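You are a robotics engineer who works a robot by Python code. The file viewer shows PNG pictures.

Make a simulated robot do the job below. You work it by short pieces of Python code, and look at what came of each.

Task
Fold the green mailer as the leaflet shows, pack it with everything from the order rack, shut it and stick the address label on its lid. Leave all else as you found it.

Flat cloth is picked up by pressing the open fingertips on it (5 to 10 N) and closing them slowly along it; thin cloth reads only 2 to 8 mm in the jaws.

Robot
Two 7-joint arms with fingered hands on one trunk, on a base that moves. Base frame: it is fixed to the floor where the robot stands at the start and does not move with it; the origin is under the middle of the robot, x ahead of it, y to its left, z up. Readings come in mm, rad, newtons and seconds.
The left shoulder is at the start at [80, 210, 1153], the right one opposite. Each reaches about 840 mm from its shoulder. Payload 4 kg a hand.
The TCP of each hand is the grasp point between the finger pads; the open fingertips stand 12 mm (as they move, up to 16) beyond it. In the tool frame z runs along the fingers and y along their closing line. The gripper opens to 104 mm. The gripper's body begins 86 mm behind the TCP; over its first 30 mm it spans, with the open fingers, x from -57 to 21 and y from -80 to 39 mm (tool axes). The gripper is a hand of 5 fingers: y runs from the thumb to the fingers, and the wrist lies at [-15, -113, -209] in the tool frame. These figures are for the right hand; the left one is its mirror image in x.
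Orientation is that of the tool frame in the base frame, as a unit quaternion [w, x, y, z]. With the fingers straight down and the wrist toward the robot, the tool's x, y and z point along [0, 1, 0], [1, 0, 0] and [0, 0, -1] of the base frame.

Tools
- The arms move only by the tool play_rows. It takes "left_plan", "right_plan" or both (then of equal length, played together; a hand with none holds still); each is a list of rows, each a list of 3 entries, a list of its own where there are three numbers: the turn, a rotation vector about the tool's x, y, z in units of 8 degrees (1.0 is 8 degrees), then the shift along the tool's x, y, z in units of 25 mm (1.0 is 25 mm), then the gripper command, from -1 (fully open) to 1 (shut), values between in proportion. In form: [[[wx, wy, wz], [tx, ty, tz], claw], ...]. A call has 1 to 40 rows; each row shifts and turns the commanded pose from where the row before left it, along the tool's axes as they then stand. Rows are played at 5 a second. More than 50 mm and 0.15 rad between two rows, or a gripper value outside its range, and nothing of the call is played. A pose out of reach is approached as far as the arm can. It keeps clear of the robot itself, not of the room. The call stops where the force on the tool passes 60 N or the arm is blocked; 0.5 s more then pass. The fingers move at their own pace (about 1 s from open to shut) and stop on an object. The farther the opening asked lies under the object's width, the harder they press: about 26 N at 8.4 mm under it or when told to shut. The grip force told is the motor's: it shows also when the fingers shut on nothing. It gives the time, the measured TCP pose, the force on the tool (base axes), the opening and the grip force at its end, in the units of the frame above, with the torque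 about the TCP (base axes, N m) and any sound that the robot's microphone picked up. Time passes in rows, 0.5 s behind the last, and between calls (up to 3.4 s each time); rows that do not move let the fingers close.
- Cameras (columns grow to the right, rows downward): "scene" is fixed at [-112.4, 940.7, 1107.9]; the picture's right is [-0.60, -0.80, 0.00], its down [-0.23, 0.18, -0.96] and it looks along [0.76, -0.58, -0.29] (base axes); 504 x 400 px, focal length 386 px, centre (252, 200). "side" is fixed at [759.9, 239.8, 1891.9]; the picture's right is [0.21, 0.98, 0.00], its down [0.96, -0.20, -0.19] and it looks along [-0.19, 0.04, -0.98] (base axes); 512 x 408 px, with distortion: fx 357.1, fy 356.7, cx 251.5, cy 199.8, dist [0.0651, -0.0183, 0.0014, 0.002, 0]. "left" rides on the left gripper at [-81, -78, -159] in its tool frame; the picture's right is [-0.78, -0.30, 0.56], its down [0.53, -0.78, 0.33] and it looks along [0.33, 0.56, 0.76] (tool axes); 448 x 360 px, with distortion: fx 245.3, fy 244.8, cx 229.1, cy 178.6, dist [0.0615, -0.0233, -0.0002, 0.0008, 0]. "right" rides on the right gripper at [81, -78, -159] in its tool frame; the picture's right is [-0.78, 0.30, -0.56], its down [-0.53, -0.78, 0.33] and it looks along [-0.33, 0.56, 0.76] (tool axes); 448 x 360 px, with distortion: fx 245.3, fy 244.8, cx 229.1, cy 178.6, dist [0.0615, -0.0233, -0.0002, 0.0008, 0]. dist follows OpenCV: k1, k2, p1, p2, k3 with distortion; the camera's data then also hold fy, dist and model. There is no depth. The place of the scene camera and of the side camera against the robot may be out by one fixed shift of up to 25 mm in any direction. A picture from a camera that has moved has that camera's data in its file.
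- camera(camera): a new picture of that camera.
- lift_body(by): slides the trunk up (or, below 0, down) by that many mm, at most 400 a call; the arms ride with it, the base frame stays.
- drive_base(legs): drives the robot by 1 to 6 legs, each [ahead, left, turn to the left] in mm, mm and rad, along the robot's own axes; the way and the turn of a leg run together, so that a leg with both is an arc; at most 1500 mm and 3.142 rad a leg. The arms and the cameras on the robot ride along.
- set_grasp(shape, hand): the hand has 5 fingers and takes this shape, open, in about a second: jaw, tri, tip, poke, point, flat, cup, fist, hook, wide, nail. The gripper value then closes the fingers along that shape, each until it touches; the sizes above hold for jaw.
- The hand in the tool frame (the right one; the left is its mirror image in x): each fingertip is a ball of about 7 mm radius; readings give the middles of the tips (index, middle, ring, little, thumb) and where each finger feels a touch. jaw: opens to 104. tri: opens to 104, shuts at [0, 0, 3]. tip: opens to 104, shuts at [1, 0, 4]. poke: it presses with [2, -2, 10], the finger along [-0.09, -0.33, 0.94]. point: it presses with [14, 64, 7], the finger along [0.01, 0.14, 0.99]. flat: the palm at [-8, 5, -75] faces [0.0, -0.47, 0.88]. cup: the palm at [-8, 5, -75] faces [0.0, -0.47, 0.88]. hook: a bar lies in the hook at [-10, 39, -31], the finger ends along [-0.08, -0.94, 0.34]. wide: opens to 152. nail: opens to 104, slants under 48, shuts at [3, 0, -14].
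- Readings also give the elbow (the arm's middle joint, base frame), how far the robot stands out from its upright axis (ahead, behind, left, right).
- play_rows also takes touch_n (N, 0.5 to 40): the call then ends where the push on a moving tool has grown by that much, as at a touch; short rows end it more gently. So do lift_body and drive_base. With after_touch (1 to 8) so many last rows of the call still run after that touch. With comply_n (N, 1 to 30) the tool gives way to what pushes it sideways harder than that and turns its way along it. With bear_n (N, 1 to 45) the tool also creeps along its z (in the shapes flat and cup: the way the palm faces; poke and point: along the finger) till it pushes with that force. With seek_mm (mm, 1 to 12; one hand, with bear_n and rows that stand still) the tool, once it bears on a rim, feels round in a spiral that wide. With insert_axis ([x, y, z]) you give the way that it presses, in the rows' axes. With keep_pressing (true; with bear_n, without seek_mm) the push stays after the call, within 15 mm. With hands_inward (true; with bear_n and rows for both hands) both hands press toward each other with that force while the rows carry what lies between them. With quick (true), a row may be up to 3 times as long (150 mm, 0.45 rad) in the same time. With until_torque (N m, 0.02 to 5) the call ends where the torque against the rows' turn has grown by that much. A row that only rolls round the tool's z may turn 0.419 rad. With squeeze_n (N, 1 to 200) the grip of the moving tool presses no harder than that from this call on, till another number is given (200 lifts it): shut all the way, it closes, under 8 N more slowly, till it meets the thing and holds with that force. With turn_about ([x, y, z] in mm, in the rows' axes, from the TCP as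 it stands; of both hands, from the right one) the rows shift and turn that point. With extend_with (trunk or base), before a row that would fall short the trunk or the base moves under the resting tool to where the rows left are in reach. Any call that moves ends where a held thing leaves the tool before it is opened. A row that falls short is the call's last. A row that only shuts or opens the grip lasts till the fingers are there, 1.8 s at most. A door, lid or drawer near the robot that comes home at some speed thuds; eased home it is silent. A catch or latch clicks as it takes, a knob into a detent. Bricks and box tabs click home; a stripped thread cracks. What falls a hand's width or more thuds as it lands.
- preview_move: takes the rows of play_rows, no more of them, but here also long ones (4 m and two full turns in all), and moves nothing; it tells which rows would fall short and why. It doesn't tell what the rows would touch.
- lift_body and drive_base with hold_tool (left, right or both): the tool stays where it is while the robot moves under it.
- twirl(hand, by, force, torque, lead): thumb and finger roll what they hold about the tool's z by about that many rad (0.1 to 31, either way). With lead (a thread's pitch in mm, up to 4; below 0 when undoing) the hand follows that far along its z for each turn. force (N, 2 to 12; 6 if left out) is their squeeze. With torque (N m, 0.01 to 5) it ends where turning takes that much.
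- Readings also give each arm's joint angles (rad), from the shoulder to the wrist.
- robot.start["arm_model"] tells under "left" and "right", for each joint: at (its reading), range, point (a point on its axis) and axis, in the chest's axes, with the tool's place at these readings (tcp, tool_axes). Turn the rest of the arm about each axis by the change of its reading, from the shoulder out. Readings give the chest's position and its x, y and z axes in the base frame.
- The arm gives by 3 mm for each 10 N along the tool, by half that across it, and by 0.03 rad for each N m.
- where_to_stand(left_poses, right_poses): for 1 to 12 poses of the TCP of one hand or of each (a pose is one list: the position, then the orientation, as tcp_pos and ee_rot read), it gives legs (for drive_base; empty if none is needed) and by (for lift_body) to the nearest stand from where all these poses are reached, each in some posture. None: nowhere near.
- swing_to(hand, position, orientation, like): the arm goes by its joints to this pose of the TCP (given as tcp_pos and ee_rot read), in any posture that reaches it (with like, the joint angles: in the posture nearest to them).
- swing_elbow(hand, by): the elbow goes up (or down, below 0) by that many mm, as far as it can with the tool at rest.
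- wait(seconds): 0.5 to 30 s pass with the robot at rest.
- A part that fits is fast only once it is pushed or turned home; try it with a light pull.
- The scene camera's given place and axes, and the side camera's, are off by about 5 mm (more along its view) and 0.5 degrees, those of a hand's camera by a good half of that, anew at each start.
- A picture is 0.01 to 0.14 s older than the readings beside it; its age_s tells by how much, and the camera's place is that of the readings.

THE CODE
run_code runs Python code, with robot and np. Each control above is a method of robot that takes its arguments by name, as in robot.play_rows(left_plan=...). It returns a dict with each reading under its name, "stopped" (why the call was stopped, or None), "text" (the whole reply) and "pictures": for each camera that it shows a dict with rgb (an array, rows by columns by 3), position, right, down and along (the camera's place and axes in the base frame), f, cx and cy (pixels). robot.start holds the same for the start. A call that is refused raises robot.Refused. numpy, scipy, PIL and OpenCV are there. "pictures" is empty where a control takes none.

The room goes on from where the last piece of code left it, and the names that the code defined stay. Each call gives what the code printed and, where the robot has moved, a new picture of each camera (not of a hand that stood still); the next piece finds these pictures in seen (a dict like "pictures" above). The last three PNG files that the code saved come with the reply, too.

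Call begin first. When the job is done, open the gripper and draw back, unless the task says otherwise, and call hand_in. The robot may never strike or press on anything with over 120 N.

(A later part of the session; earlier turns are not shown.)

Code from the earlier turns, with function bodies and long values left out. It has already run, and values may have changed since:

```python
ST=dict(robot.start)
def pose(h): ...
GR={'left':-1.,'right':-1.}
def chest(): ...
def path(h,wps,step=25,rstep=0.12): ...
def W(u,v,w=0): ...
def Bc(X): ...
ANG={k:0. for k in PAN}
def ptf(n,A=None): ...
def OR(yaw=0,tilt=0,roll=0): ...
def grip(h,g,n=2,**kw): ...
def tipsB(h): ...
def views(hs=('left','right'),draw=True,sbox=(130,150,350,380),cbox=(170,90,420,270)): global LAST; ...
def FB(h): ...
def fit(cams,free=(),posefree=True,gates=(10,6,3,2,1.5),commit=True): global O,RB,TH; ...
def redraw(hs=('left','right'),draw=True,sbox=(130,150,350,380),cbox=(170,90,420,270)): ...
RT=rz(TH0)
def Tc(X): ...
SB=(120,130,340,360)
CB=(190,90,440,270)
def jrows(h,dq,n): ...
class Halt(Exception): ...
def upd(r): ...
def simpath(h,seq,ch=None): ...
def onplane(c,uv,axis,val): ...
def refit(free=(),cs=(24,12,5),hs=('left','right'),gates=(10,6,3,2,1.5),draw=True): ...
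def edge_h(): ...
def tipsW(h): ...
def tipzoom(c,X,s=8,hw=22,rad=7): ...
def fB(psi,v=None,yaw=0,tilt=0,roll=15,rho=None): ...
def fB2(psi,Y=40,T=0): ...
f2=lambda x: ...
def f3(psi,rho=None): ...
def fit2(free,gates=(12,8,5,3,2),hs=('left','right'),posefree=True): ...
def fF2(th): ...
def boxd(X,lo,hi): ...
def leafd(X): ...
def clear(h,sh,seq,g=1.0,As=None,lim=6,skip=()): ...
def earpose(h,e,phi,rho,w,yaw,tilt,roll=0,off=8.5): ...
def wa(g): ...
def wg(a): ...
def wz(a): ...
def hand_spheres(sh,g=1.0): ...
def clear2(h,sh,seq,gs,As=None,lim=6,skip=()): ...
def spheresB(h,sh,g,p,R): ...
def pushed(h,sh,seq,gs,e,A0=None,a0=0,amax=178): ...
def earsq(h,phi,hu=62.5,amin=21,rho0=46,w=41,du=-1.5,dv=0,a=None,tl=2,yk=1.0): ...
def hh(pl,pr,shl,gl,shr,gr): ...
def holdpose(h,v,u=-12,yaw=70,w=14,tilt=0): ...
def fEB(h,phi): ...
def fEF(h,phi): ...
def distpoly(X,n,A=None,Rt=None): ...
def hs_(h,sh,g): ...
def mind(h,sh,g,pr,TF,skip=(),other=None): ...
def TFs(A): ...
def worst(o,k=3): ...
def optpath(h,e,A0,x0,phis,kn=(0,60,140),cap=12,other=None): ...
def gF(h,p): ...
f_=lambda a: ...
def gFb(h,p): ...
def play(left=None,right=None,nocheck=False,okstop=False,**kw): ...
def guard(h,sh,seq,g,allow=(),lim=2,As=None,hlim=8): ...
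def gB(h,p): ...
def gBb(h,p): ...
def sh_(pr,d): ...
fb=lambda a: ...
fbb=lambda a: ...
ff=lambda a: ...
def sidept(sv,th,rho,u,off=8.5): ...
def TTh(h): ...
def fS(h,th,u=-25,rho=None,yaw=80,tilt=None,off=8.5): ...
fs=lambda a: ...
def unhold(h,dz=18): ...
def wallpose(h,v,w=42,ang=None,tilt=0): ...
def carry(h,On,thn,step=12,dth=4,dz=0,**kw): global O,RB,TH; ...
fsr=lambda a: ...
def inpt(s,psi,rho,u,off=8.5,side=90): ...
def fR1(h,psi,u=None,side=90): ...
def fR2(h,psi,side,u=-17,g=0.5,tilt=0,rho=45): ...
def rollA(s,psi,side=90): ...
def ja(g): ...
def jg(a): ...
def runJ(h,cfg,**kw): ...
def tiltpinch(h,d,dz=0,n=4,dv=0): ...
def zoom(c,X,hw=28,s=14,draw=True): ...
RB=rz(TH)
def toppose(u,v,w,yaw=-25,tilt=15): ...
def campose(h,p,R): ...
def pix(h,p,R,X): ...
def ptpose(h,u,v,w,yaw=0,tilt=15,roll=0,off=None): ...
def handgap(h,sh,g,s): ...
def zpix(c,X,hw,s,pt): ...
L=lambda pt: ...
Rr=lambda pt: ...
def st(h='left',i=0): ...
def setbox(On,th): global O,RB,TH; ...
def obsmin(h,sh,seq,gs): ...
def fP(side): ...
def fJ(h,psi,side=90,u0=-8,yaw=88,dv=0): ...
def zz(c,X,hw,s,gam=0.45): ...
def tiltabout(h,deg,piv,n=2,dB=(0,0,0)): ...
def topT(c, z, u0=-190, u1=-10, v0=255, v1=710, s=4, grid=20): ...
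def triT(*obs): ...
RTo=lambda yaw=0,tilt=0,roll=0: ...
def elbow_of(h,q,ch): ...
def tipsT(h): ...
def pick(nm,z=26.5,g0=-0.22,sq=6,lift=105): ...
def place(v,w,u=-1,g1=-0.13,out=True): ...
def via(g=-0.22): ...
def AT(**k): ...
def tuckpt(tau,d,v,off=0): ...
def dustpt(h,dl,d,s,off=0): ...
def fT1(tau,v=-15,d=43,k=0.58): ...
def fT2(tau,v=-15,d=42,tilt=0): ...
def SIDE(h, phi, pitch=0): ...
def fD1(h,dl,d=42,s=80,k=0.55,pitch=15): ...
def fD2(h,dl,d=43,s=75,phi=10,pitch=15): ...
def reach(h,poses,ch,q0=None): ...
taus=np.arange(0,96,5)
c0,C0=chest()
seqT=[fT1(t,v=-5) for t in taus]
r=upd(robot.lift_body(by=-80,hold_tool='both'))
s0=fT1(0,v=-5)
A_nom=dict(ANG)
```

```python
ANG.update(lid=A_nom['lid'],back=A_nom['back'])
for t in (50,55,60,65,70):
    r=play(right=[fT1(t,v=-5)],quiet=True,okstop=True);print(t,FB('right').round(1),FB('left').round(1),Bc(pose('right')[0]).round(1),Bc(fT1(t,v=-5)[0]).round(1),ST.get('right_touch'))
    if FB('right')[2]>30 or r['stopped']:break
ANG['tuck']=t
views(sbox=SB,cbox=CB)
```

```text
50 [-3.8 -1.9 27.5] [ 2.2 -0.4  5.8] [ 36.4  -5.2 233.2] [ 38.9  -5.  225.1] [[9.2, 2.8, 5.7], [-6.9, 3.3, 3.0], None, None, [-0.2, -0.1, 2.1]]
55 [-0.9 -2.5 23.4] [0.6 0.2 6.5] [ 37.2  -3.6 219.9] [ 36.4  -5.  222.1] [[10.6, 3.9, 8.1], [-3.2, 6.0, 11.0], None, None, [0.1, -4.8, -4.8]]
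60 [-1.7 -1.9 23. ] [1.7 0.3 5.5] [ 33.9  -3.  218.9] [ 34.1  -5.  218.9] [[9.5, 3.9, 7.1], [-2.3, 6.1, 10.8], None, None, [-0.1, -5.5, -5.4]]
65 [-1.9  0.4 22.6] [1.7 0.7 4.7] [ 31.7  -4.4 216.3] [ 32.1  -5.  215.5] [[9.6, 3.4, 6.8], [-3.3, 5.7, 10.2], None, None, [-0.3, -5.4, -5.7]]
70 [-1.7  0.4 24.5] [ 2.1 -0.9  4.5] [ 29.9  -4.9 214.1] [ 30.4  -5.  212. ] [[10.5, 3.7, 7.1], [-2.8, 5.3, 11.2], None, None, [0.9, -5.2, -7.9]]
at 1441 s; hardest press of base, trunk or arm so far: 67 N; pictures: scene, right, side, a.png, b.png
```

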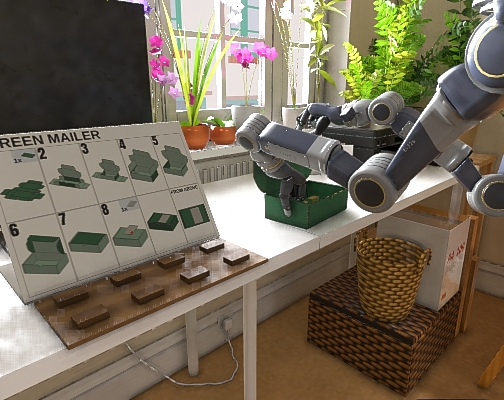

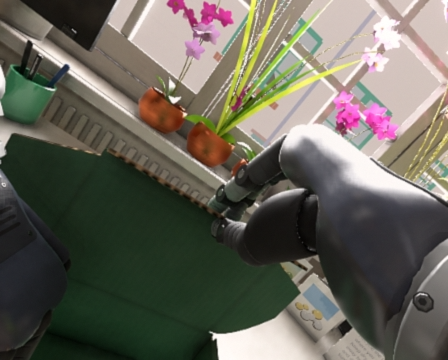

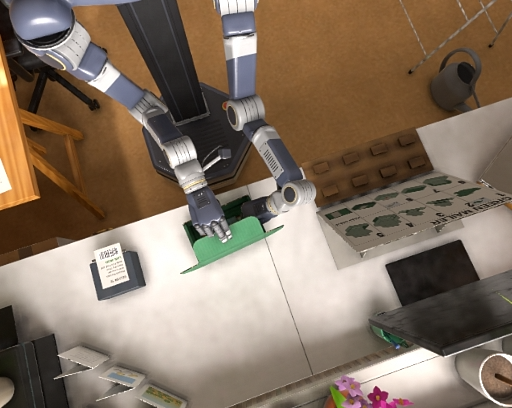

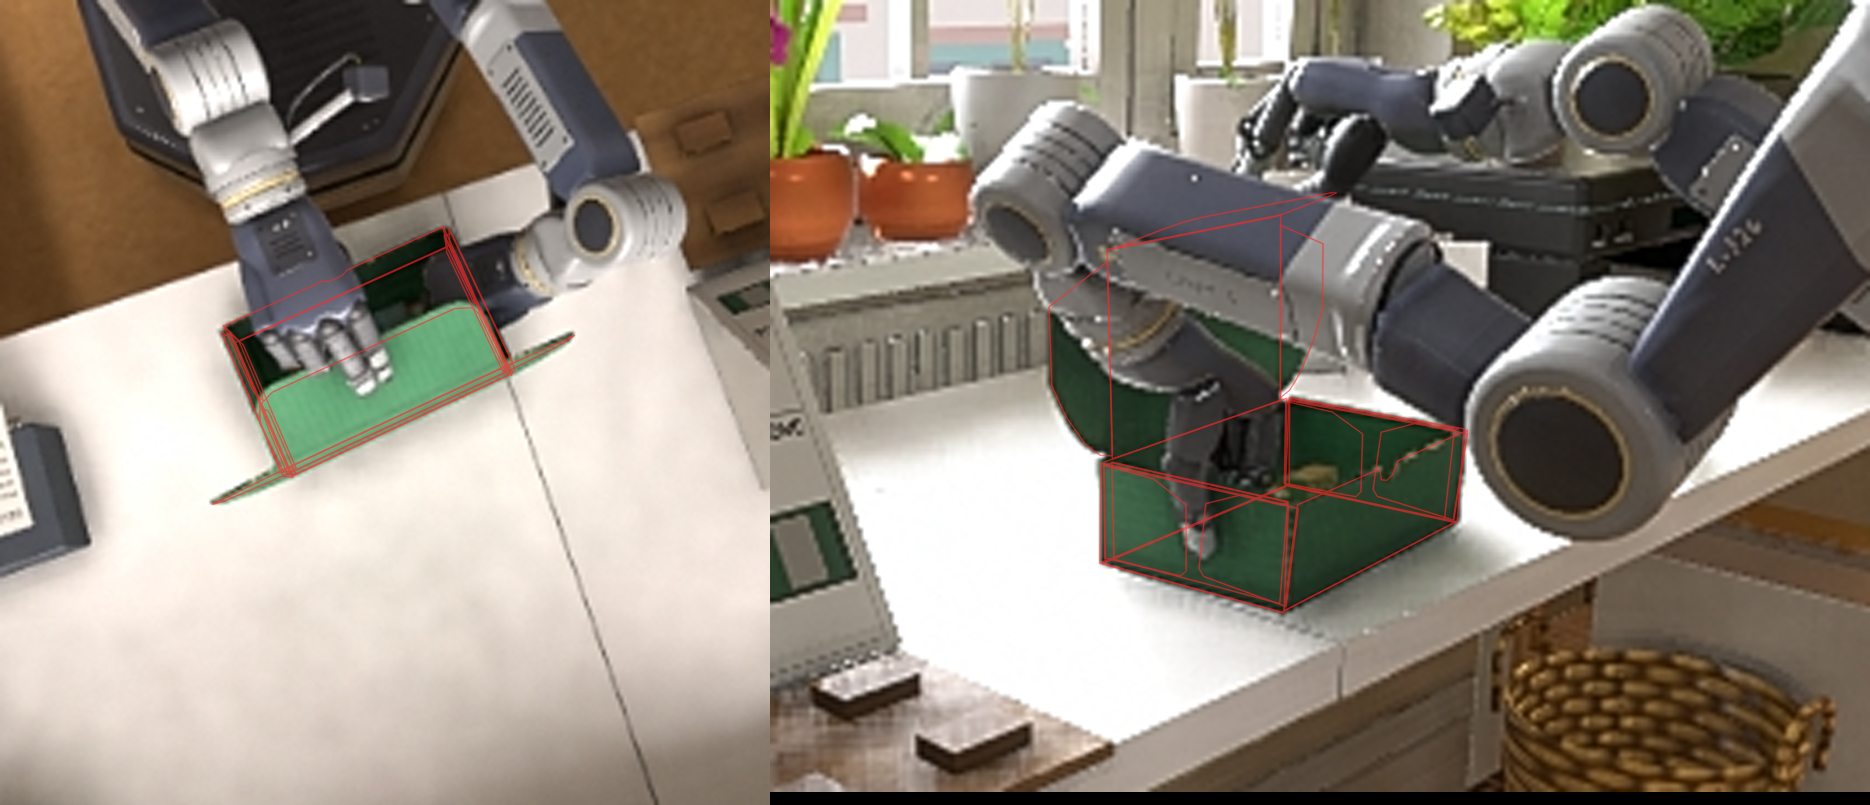

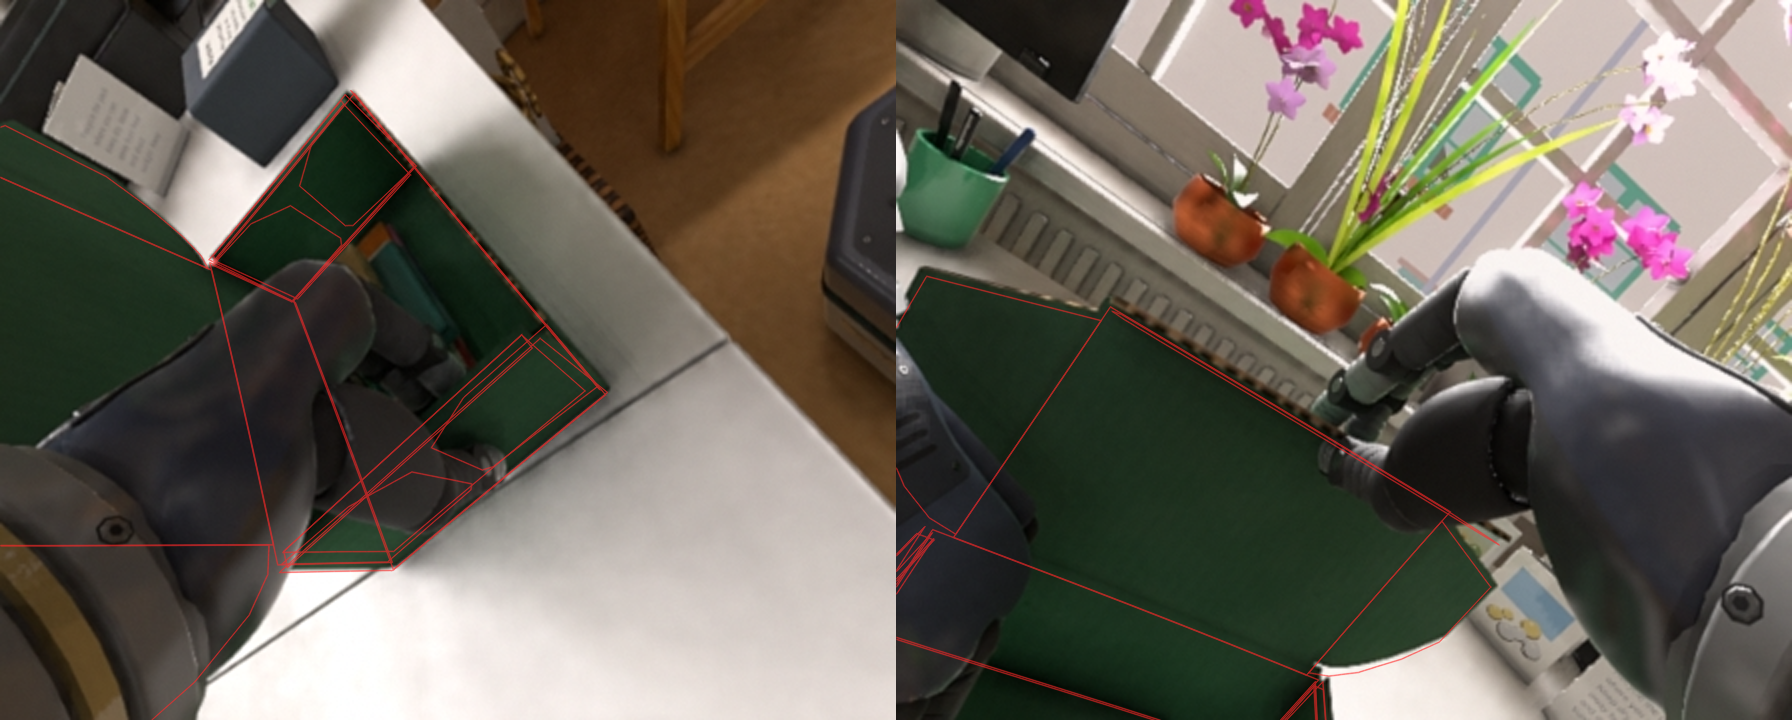

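```python
def fT3(tau,g,v=-5,tilt=40,d=None):
    d=np.interp(tau,[70,150],[45,39]) if d is None else d
    a=7.5+26*(1-g);R=OR(0,tilt);return (W(*tuckpt(tau,d,v,-8.5))-R@[0,a,3.8],R)
p,R=pose('right');y=R[:,1]
# open while moving the hand so that the fingers stay where they are; also give back the arm's stored deflection
r=upd(robot.play_rows(right_plan=[[[0,0,0],[0,0,-1.5/25],0.9],[[0,0,0],[0,-1/25,-1.5/25],0.8],[[0,0,0],[0,-1/25,-1.5/25],0.7],[[0,0,0],[0,-2/25,-1/25],0.6],[[0,0,0],[0,-2/25,0],0.5]]));GR['right']=0.5
print(r['stopped'],FB('right'),tipsB('right')[[0,4]].round(1),ST.get('right_touch'))
views(sbox=SB,cbox=CB)
```

```text
None [-0.71  0.47  5.7 ] [[ 44.4   2.8 210.7]
 [  9.5  -5.7 183.2]] [[8.1, 19.8, 6.1], [-9.0, 20.8, 7.4], None, None, None]
at 1442 s; hardest press of base, trunk or arm so far: 67 N; pictures: scene, right, side, a.png, b.png
```

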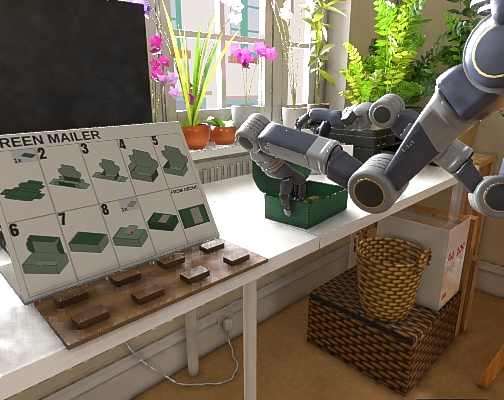

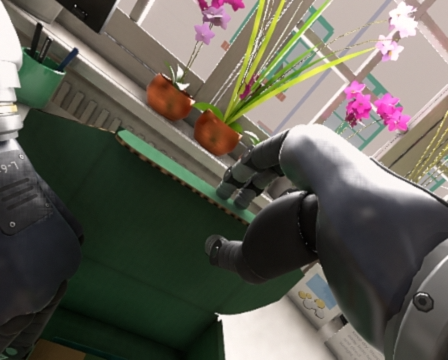

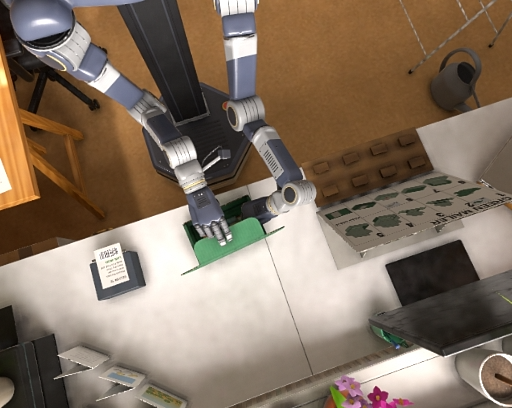

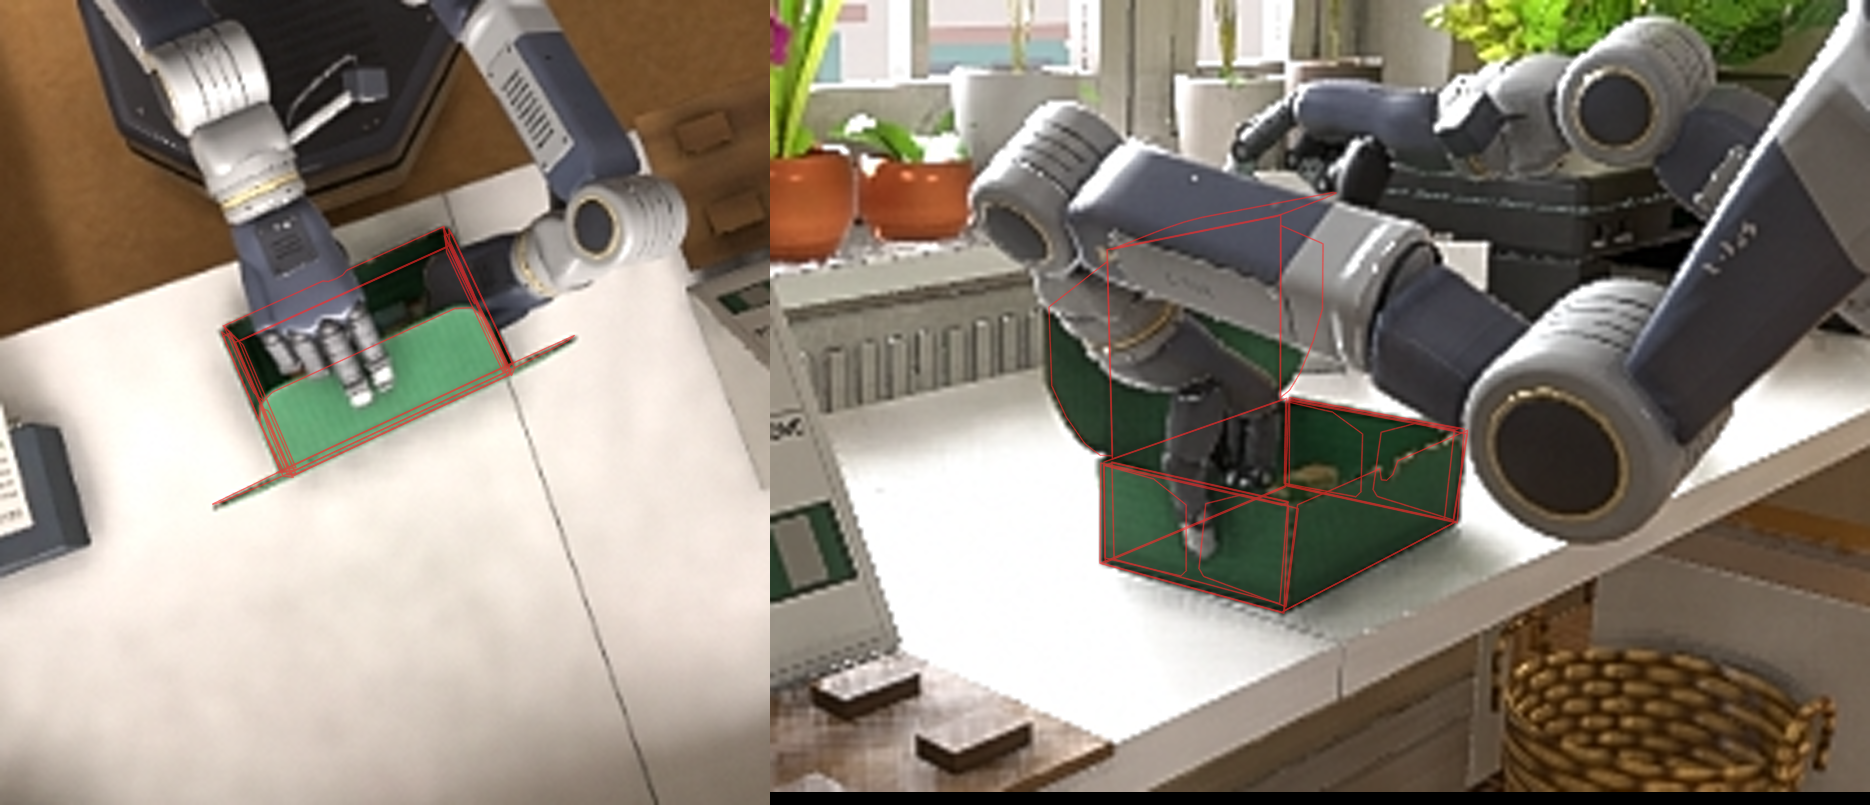

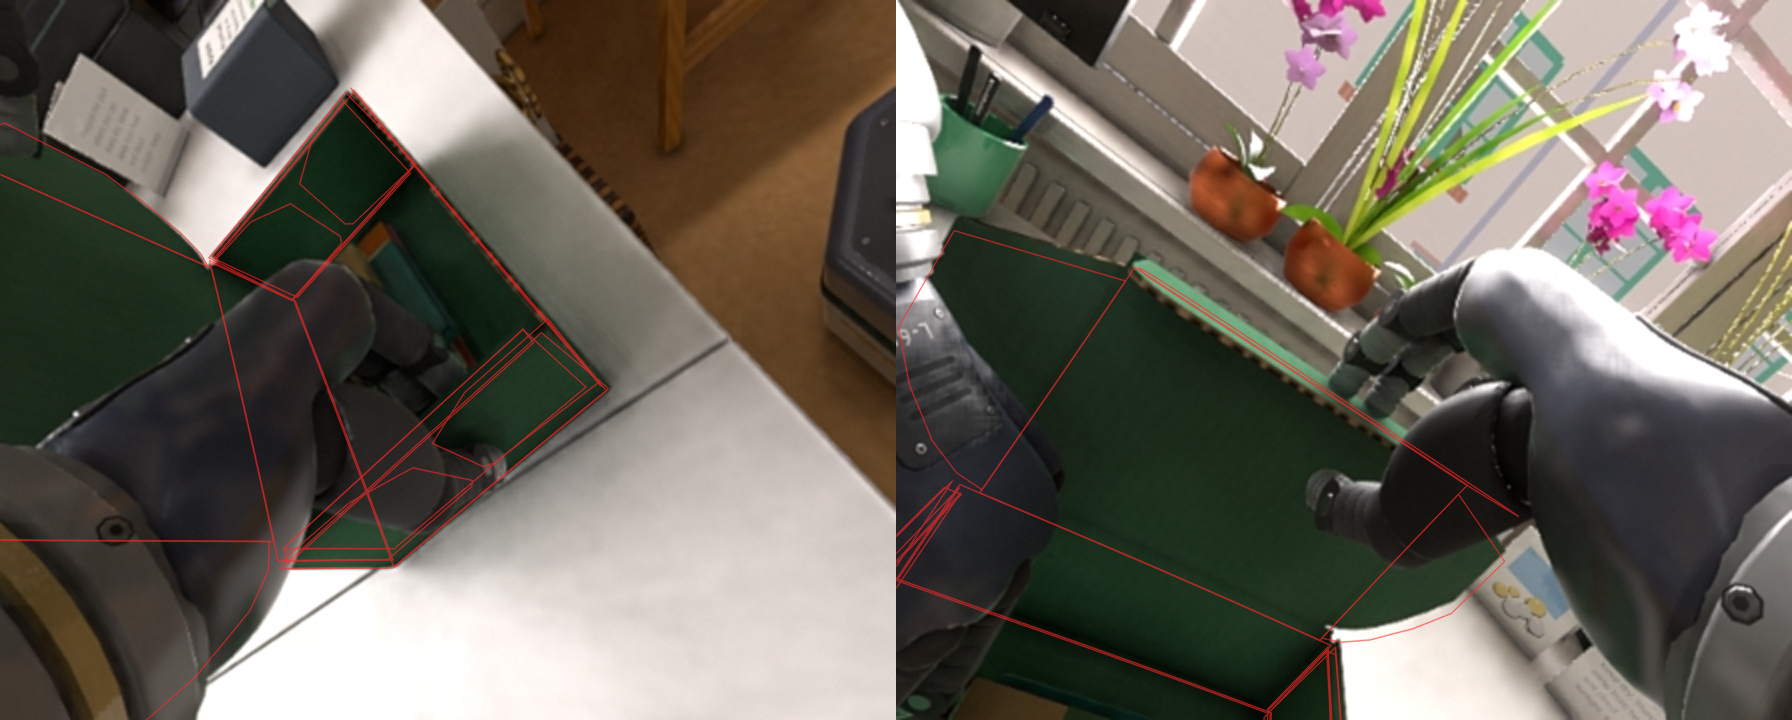

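```python
ts=np.arange(78,124,5);sq=[fT3(t,0.5,d=34) for t in ts]
print(min(handgap('right','tri',0.5,s) for s in sq),clear2('right','tri',sq,[0.5]*len(sq),[AT(tuck=t) for t in ts],lim=6),simpath('right',sq)[:3])
for ch in (sq[:5],sq[5:]):
    r=play(right=ch,quiet=True,okstop=True);print(FB('right').round(1),FB('left').round(1),tipsB('right')[0].round(1),ST.get('right_touch'))
ANG['tuck']=120
views(sbox=SB,cbox=CB)
```

```text
(65.6, 'thumbtip', 'palm') {('tip0', 'tuck'): (-0.4, 0), ('tip1', 'tuck'): (-0.4, 0)} (np.float64(-0.7267007940298851), np.float64(0.8432046349459679), np.float64(0.08875834982601022))
[-0.8 -1.3  6.5] [-0.1  0.3  6.6] [ 36.9   2.  200.3] [[12.4, 19.8, 12.6], [-8.4, 22.2, 12.9], None, None, None]
[0.2 0.3 6.2] [-0.5  0.4  6.6] [ 40.    5.3 183. ] [[12.3, 23.1, 12.7], None, None, None, None]
at 1446 s; hardest press of base, trunk or arm so far: 67 N; pictures: scene, right, side, a.png, b.png
```

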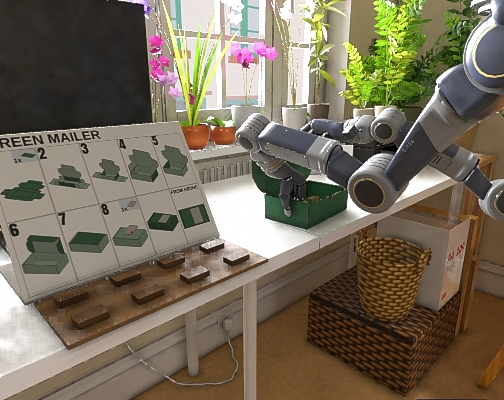

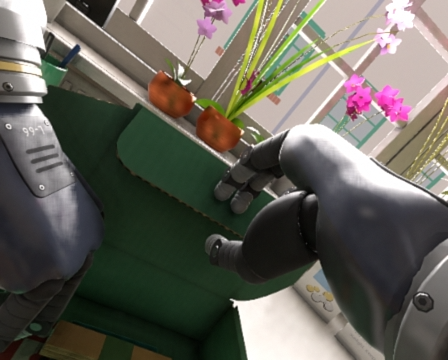

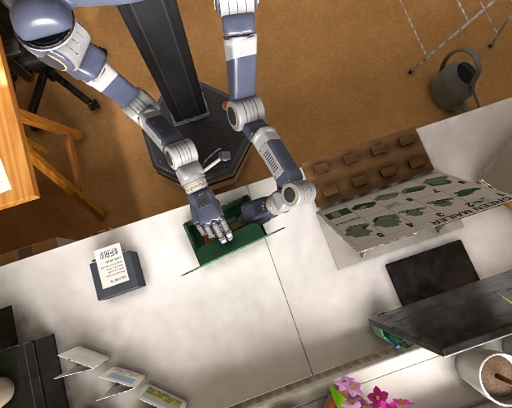

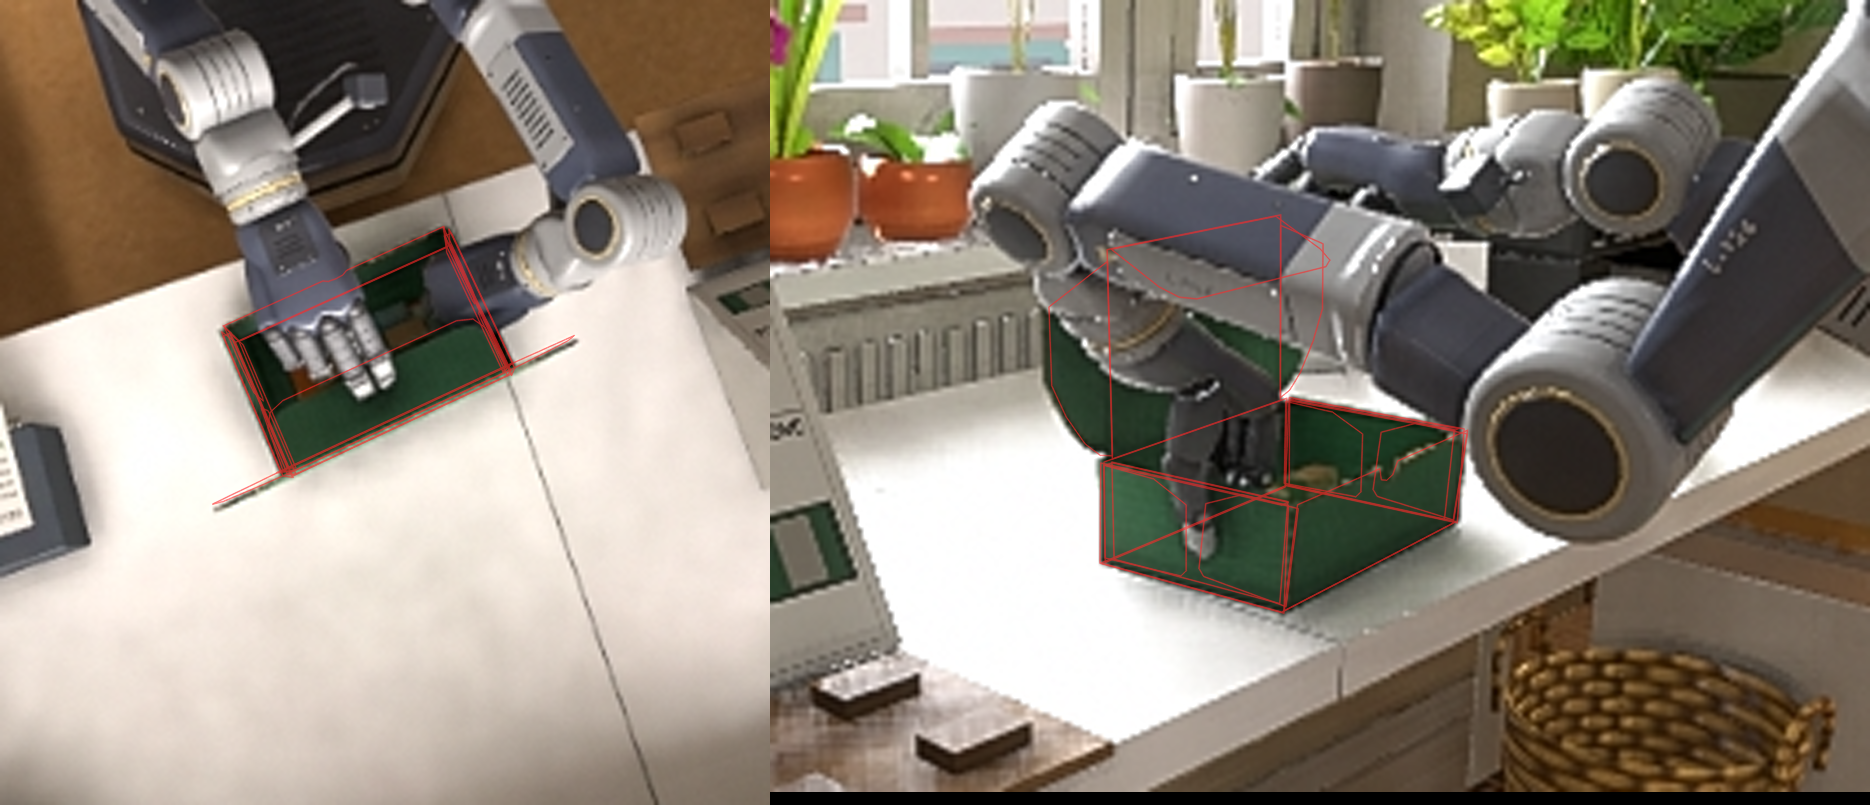

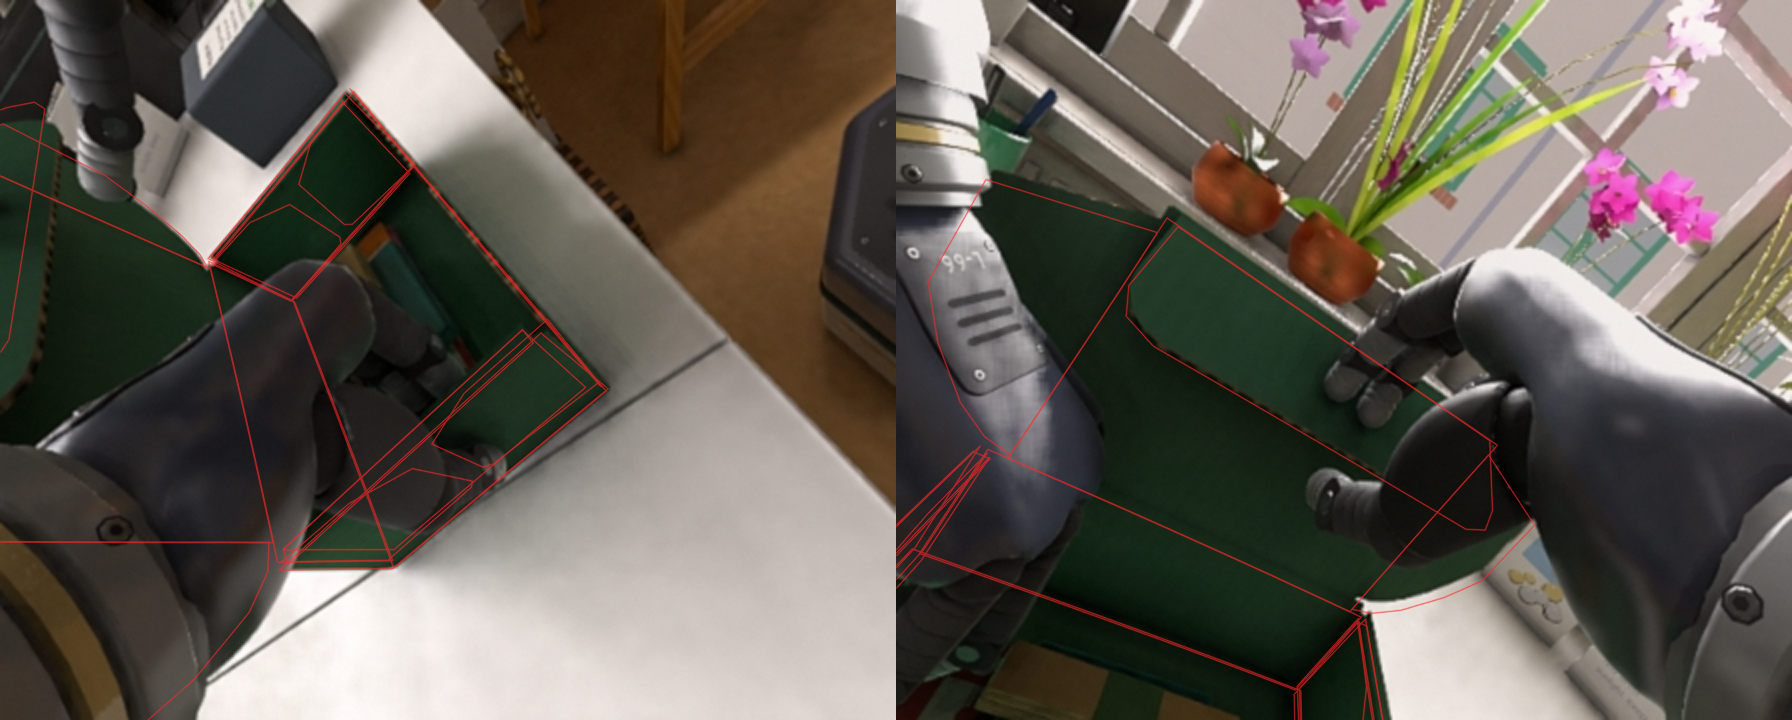

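```python
ts=np.arange(127,153,5);sq=[fT3(t,0.5,d=35) for t in ts]
print(min(handgap('right','tri',0.5,s) for s in sq))
for ch in (sq[:3],sq[3:]):
    r=play(right=ch,quiet=True,okstop=True);print(FB('right').round(1),FB('left').round(1),tipsB('right')[0].round(1),ST.get('right_touch'))
ANG.update(tuck=140,lid=-5)
refit(free=('lid','tuck'),cs=None,gates=(10,6,4,3,2,1.5))
```

```text
(58.2, 'thumbtip', 'palm')
[-1.9  0.4  5.1] [0.6 0.6 6.2] [ 40.7   2.5 174.1] [[13.2, 20.9, 11.4], [-12.1, 18.3, 12.9], None, None, None]
[-2.4 -0.6  7.6] [0.5 1.1 6.1] [ 48.    2.4 167.1] [[11.5, 21.6, 11.7], [-13.6, 18.2, 11.8], None, None, None]
fit [624.67 199.38  14.53] {'lid': -7.6, 'tuck': 141.2} rms 0.67 [183, 338, 436, 120]
T [-47.12 -20.83   0.  ] 14.531620039364334
at 1448 s; hardest press of base, trunk or arm so far: 67 N; pictures: scene, right, side, a.png, b.png
```

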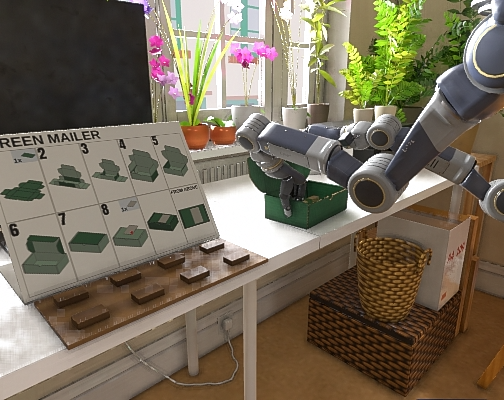

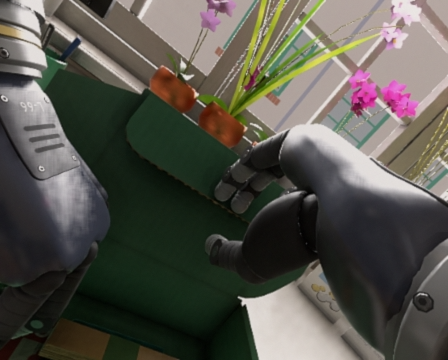

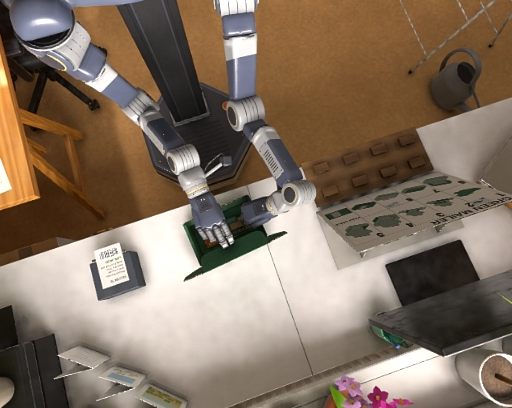

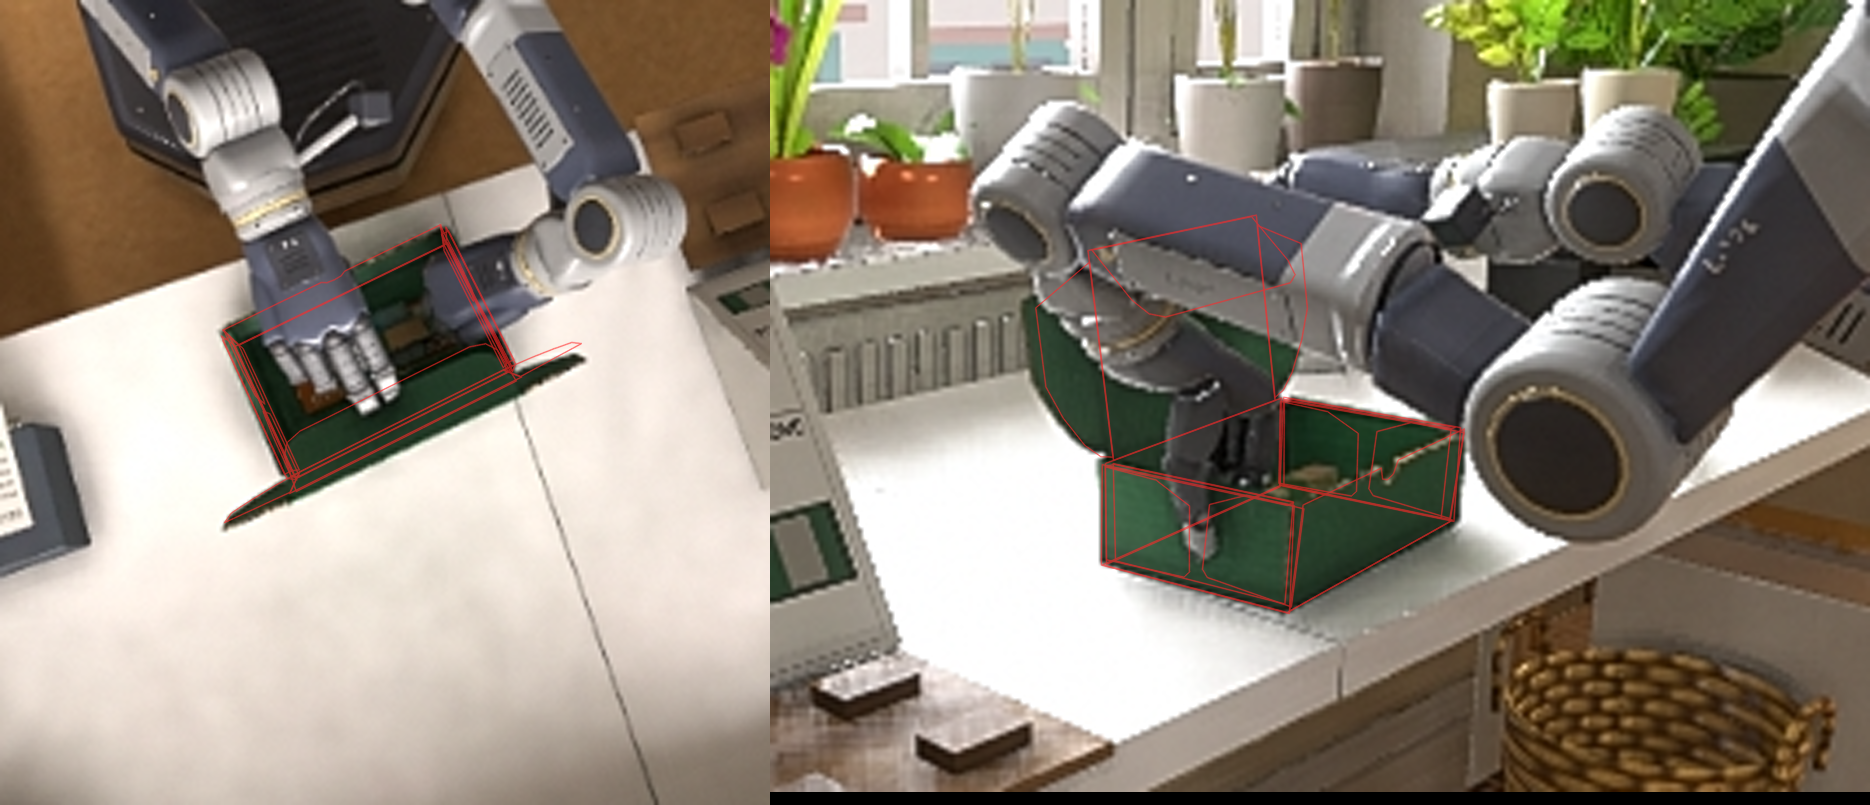

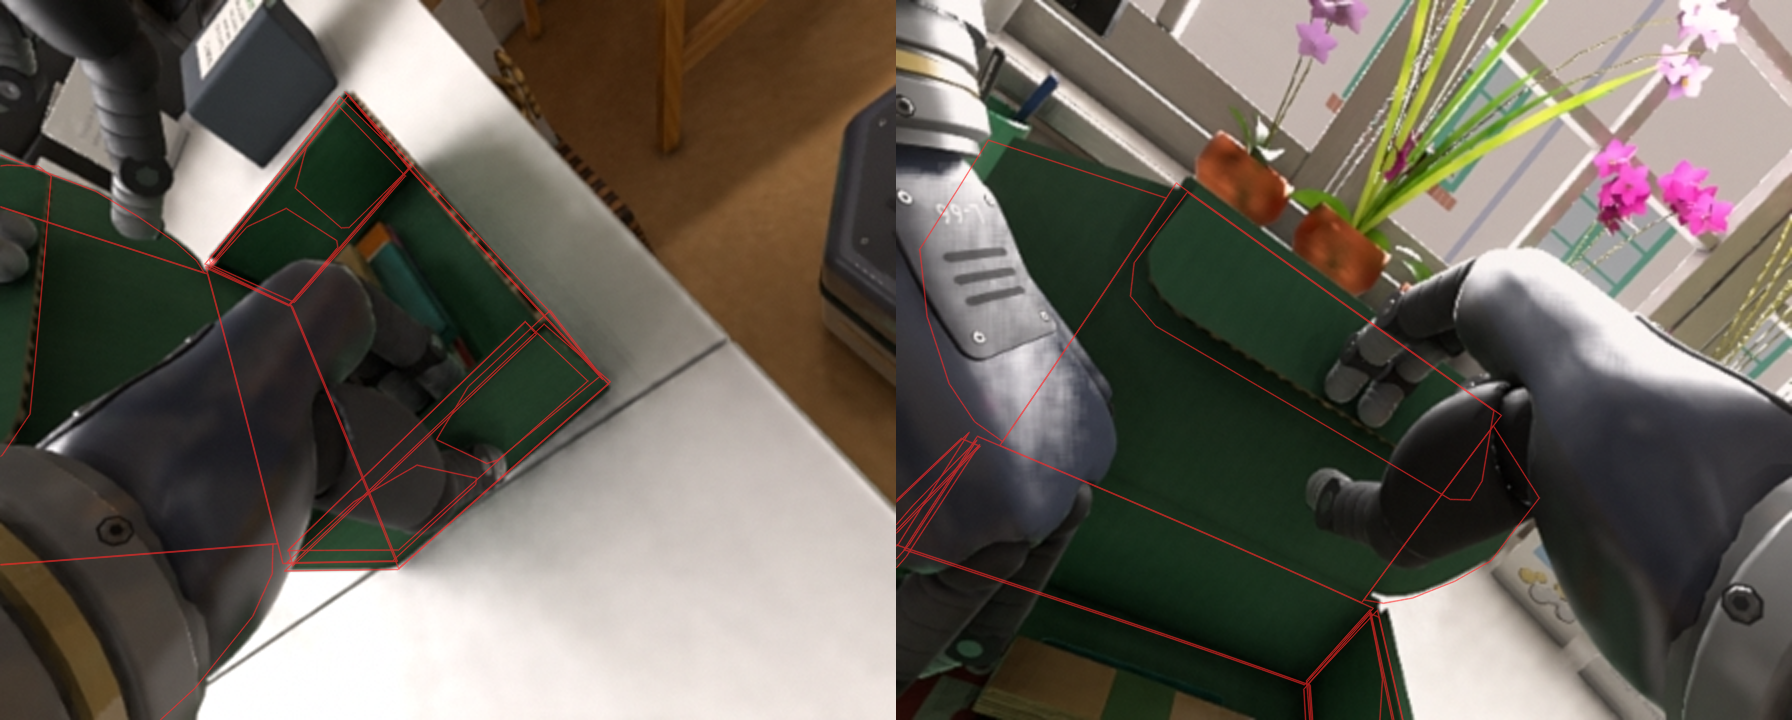

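```python
setbox([624.5,199.06,734.4],13.2);ANG.update(lid=-15,tuck=140,back=88)
fit(list(LAST.values()),('lid','tuck','back'),gates=(6,4,3,2,1.5));redraw(('left','right'),sbox=SB,cbox=CB,draw=True)
X=tipsB('right')[0];R_,t_=ptf('tuck');print(R_.T@(X-t_)-[257.7,0,1.4])
```

```text
fit [623.32 199.78  12.68] {'lid': -9.2, 'tuck': 143.1, 'back': 86.4} rms 0.49 [340, 381, 449, 57]
[ 52.22   1.7  -14.43]
at 1448 s; hardest press of base, trunk or arm so far: 67 N; pictures: a.png, b.png
```

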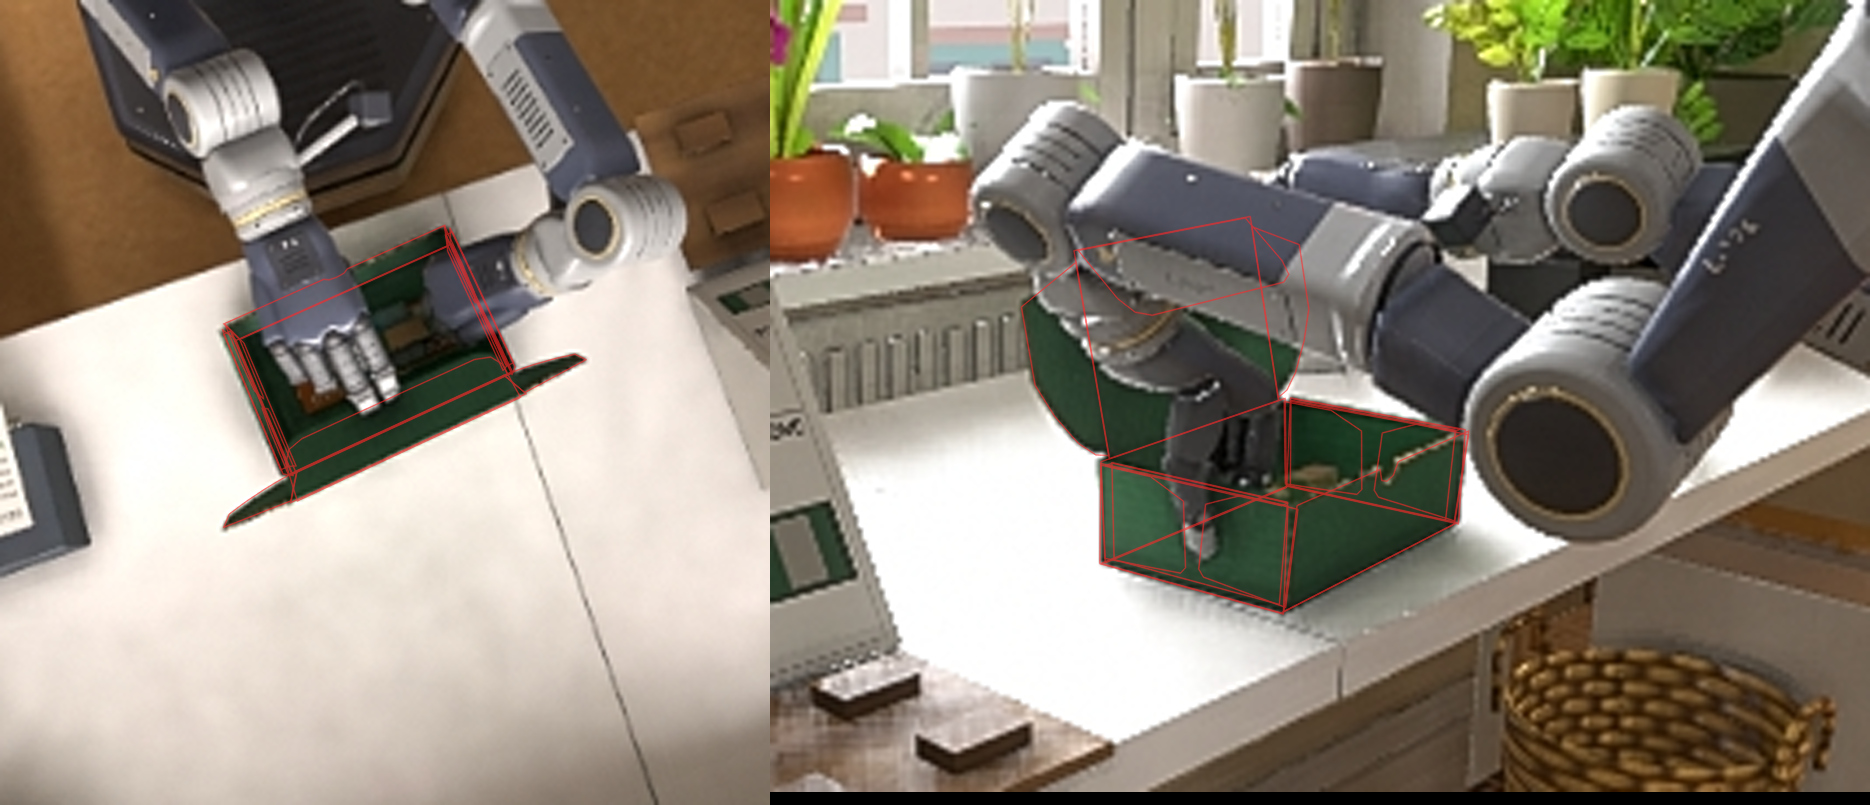

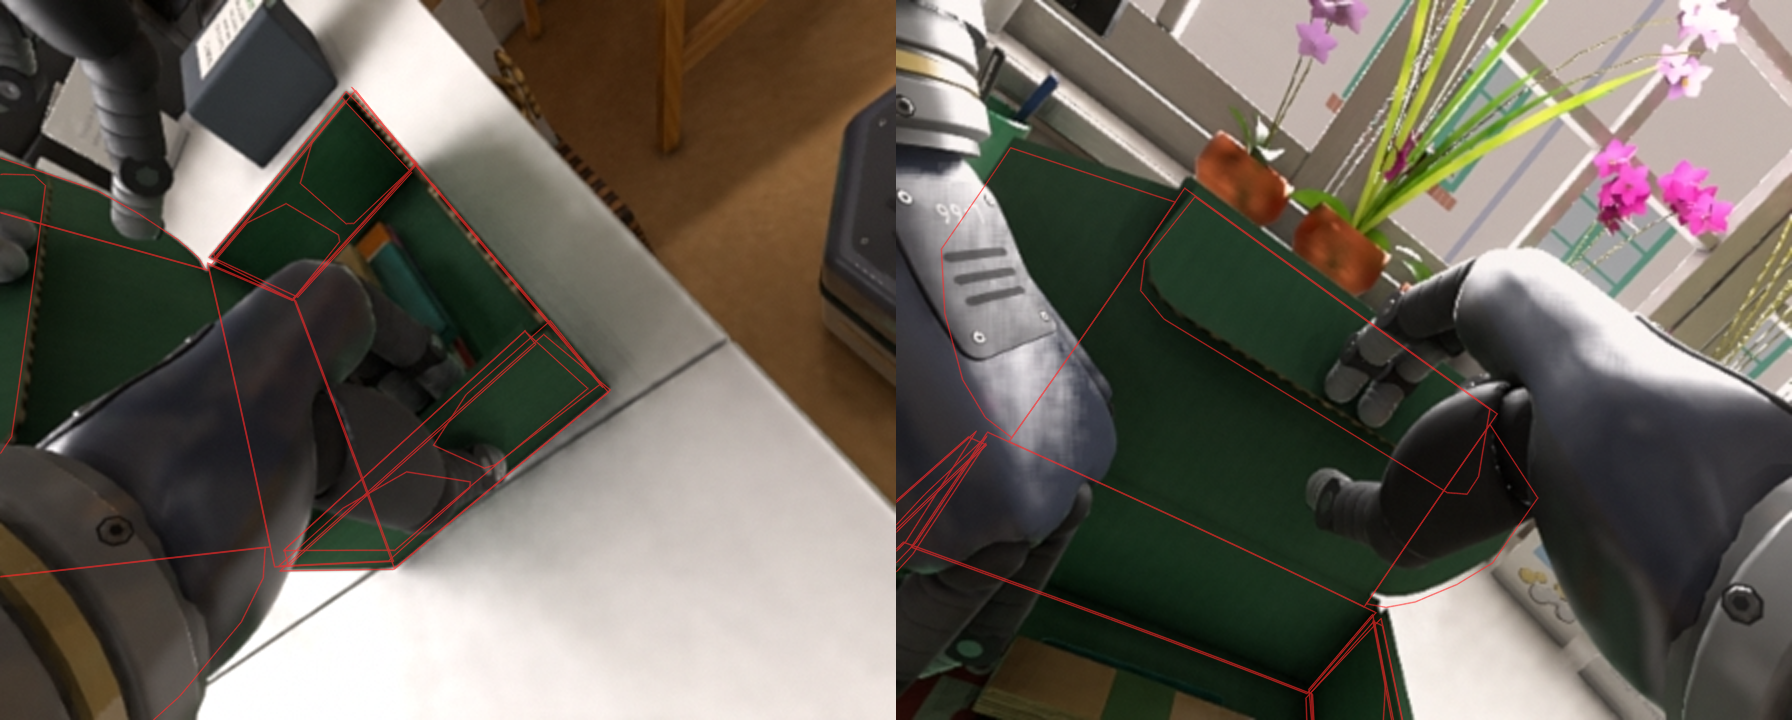

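```python
sq=[]
for t,l,d in ((130,-7,51),(120,-5,50),(110,-4,50),(100,-3,50),(90,-3,50),(80,-3,50)):
    ANG.update(lid=l);sq.append(fT3(t,0.5,d=d))
play(right=sq,quiet=True,okstop=True);print(FB('right').round(1),ST.get('right_touch'))
p,R=pose('right');play(right=path('right',[(p+RB@[-35,0,10],R),(W(-40,-30,250),OR(0,10))]),quiet=True)
ANG.update(lid=-4,tuck=96)
refit(free=('lid','tuck'),cs=None,gates=(10,6,4,3,2,1.5))
```

```text
[ 0.3  0.2 -0.8] None
fit [616.24 196.62   6.82] {'lid': -2.9, 'tuck': -159.3} rms 0.55 [209, 297, 298, 377]
T [-55.82 -22.55   0.  ] 6.8230818443672
at 1452 s; hardest press of base, trunk or arm so far: 67 N; pictures: scene, right, side, a.png, b.png
```

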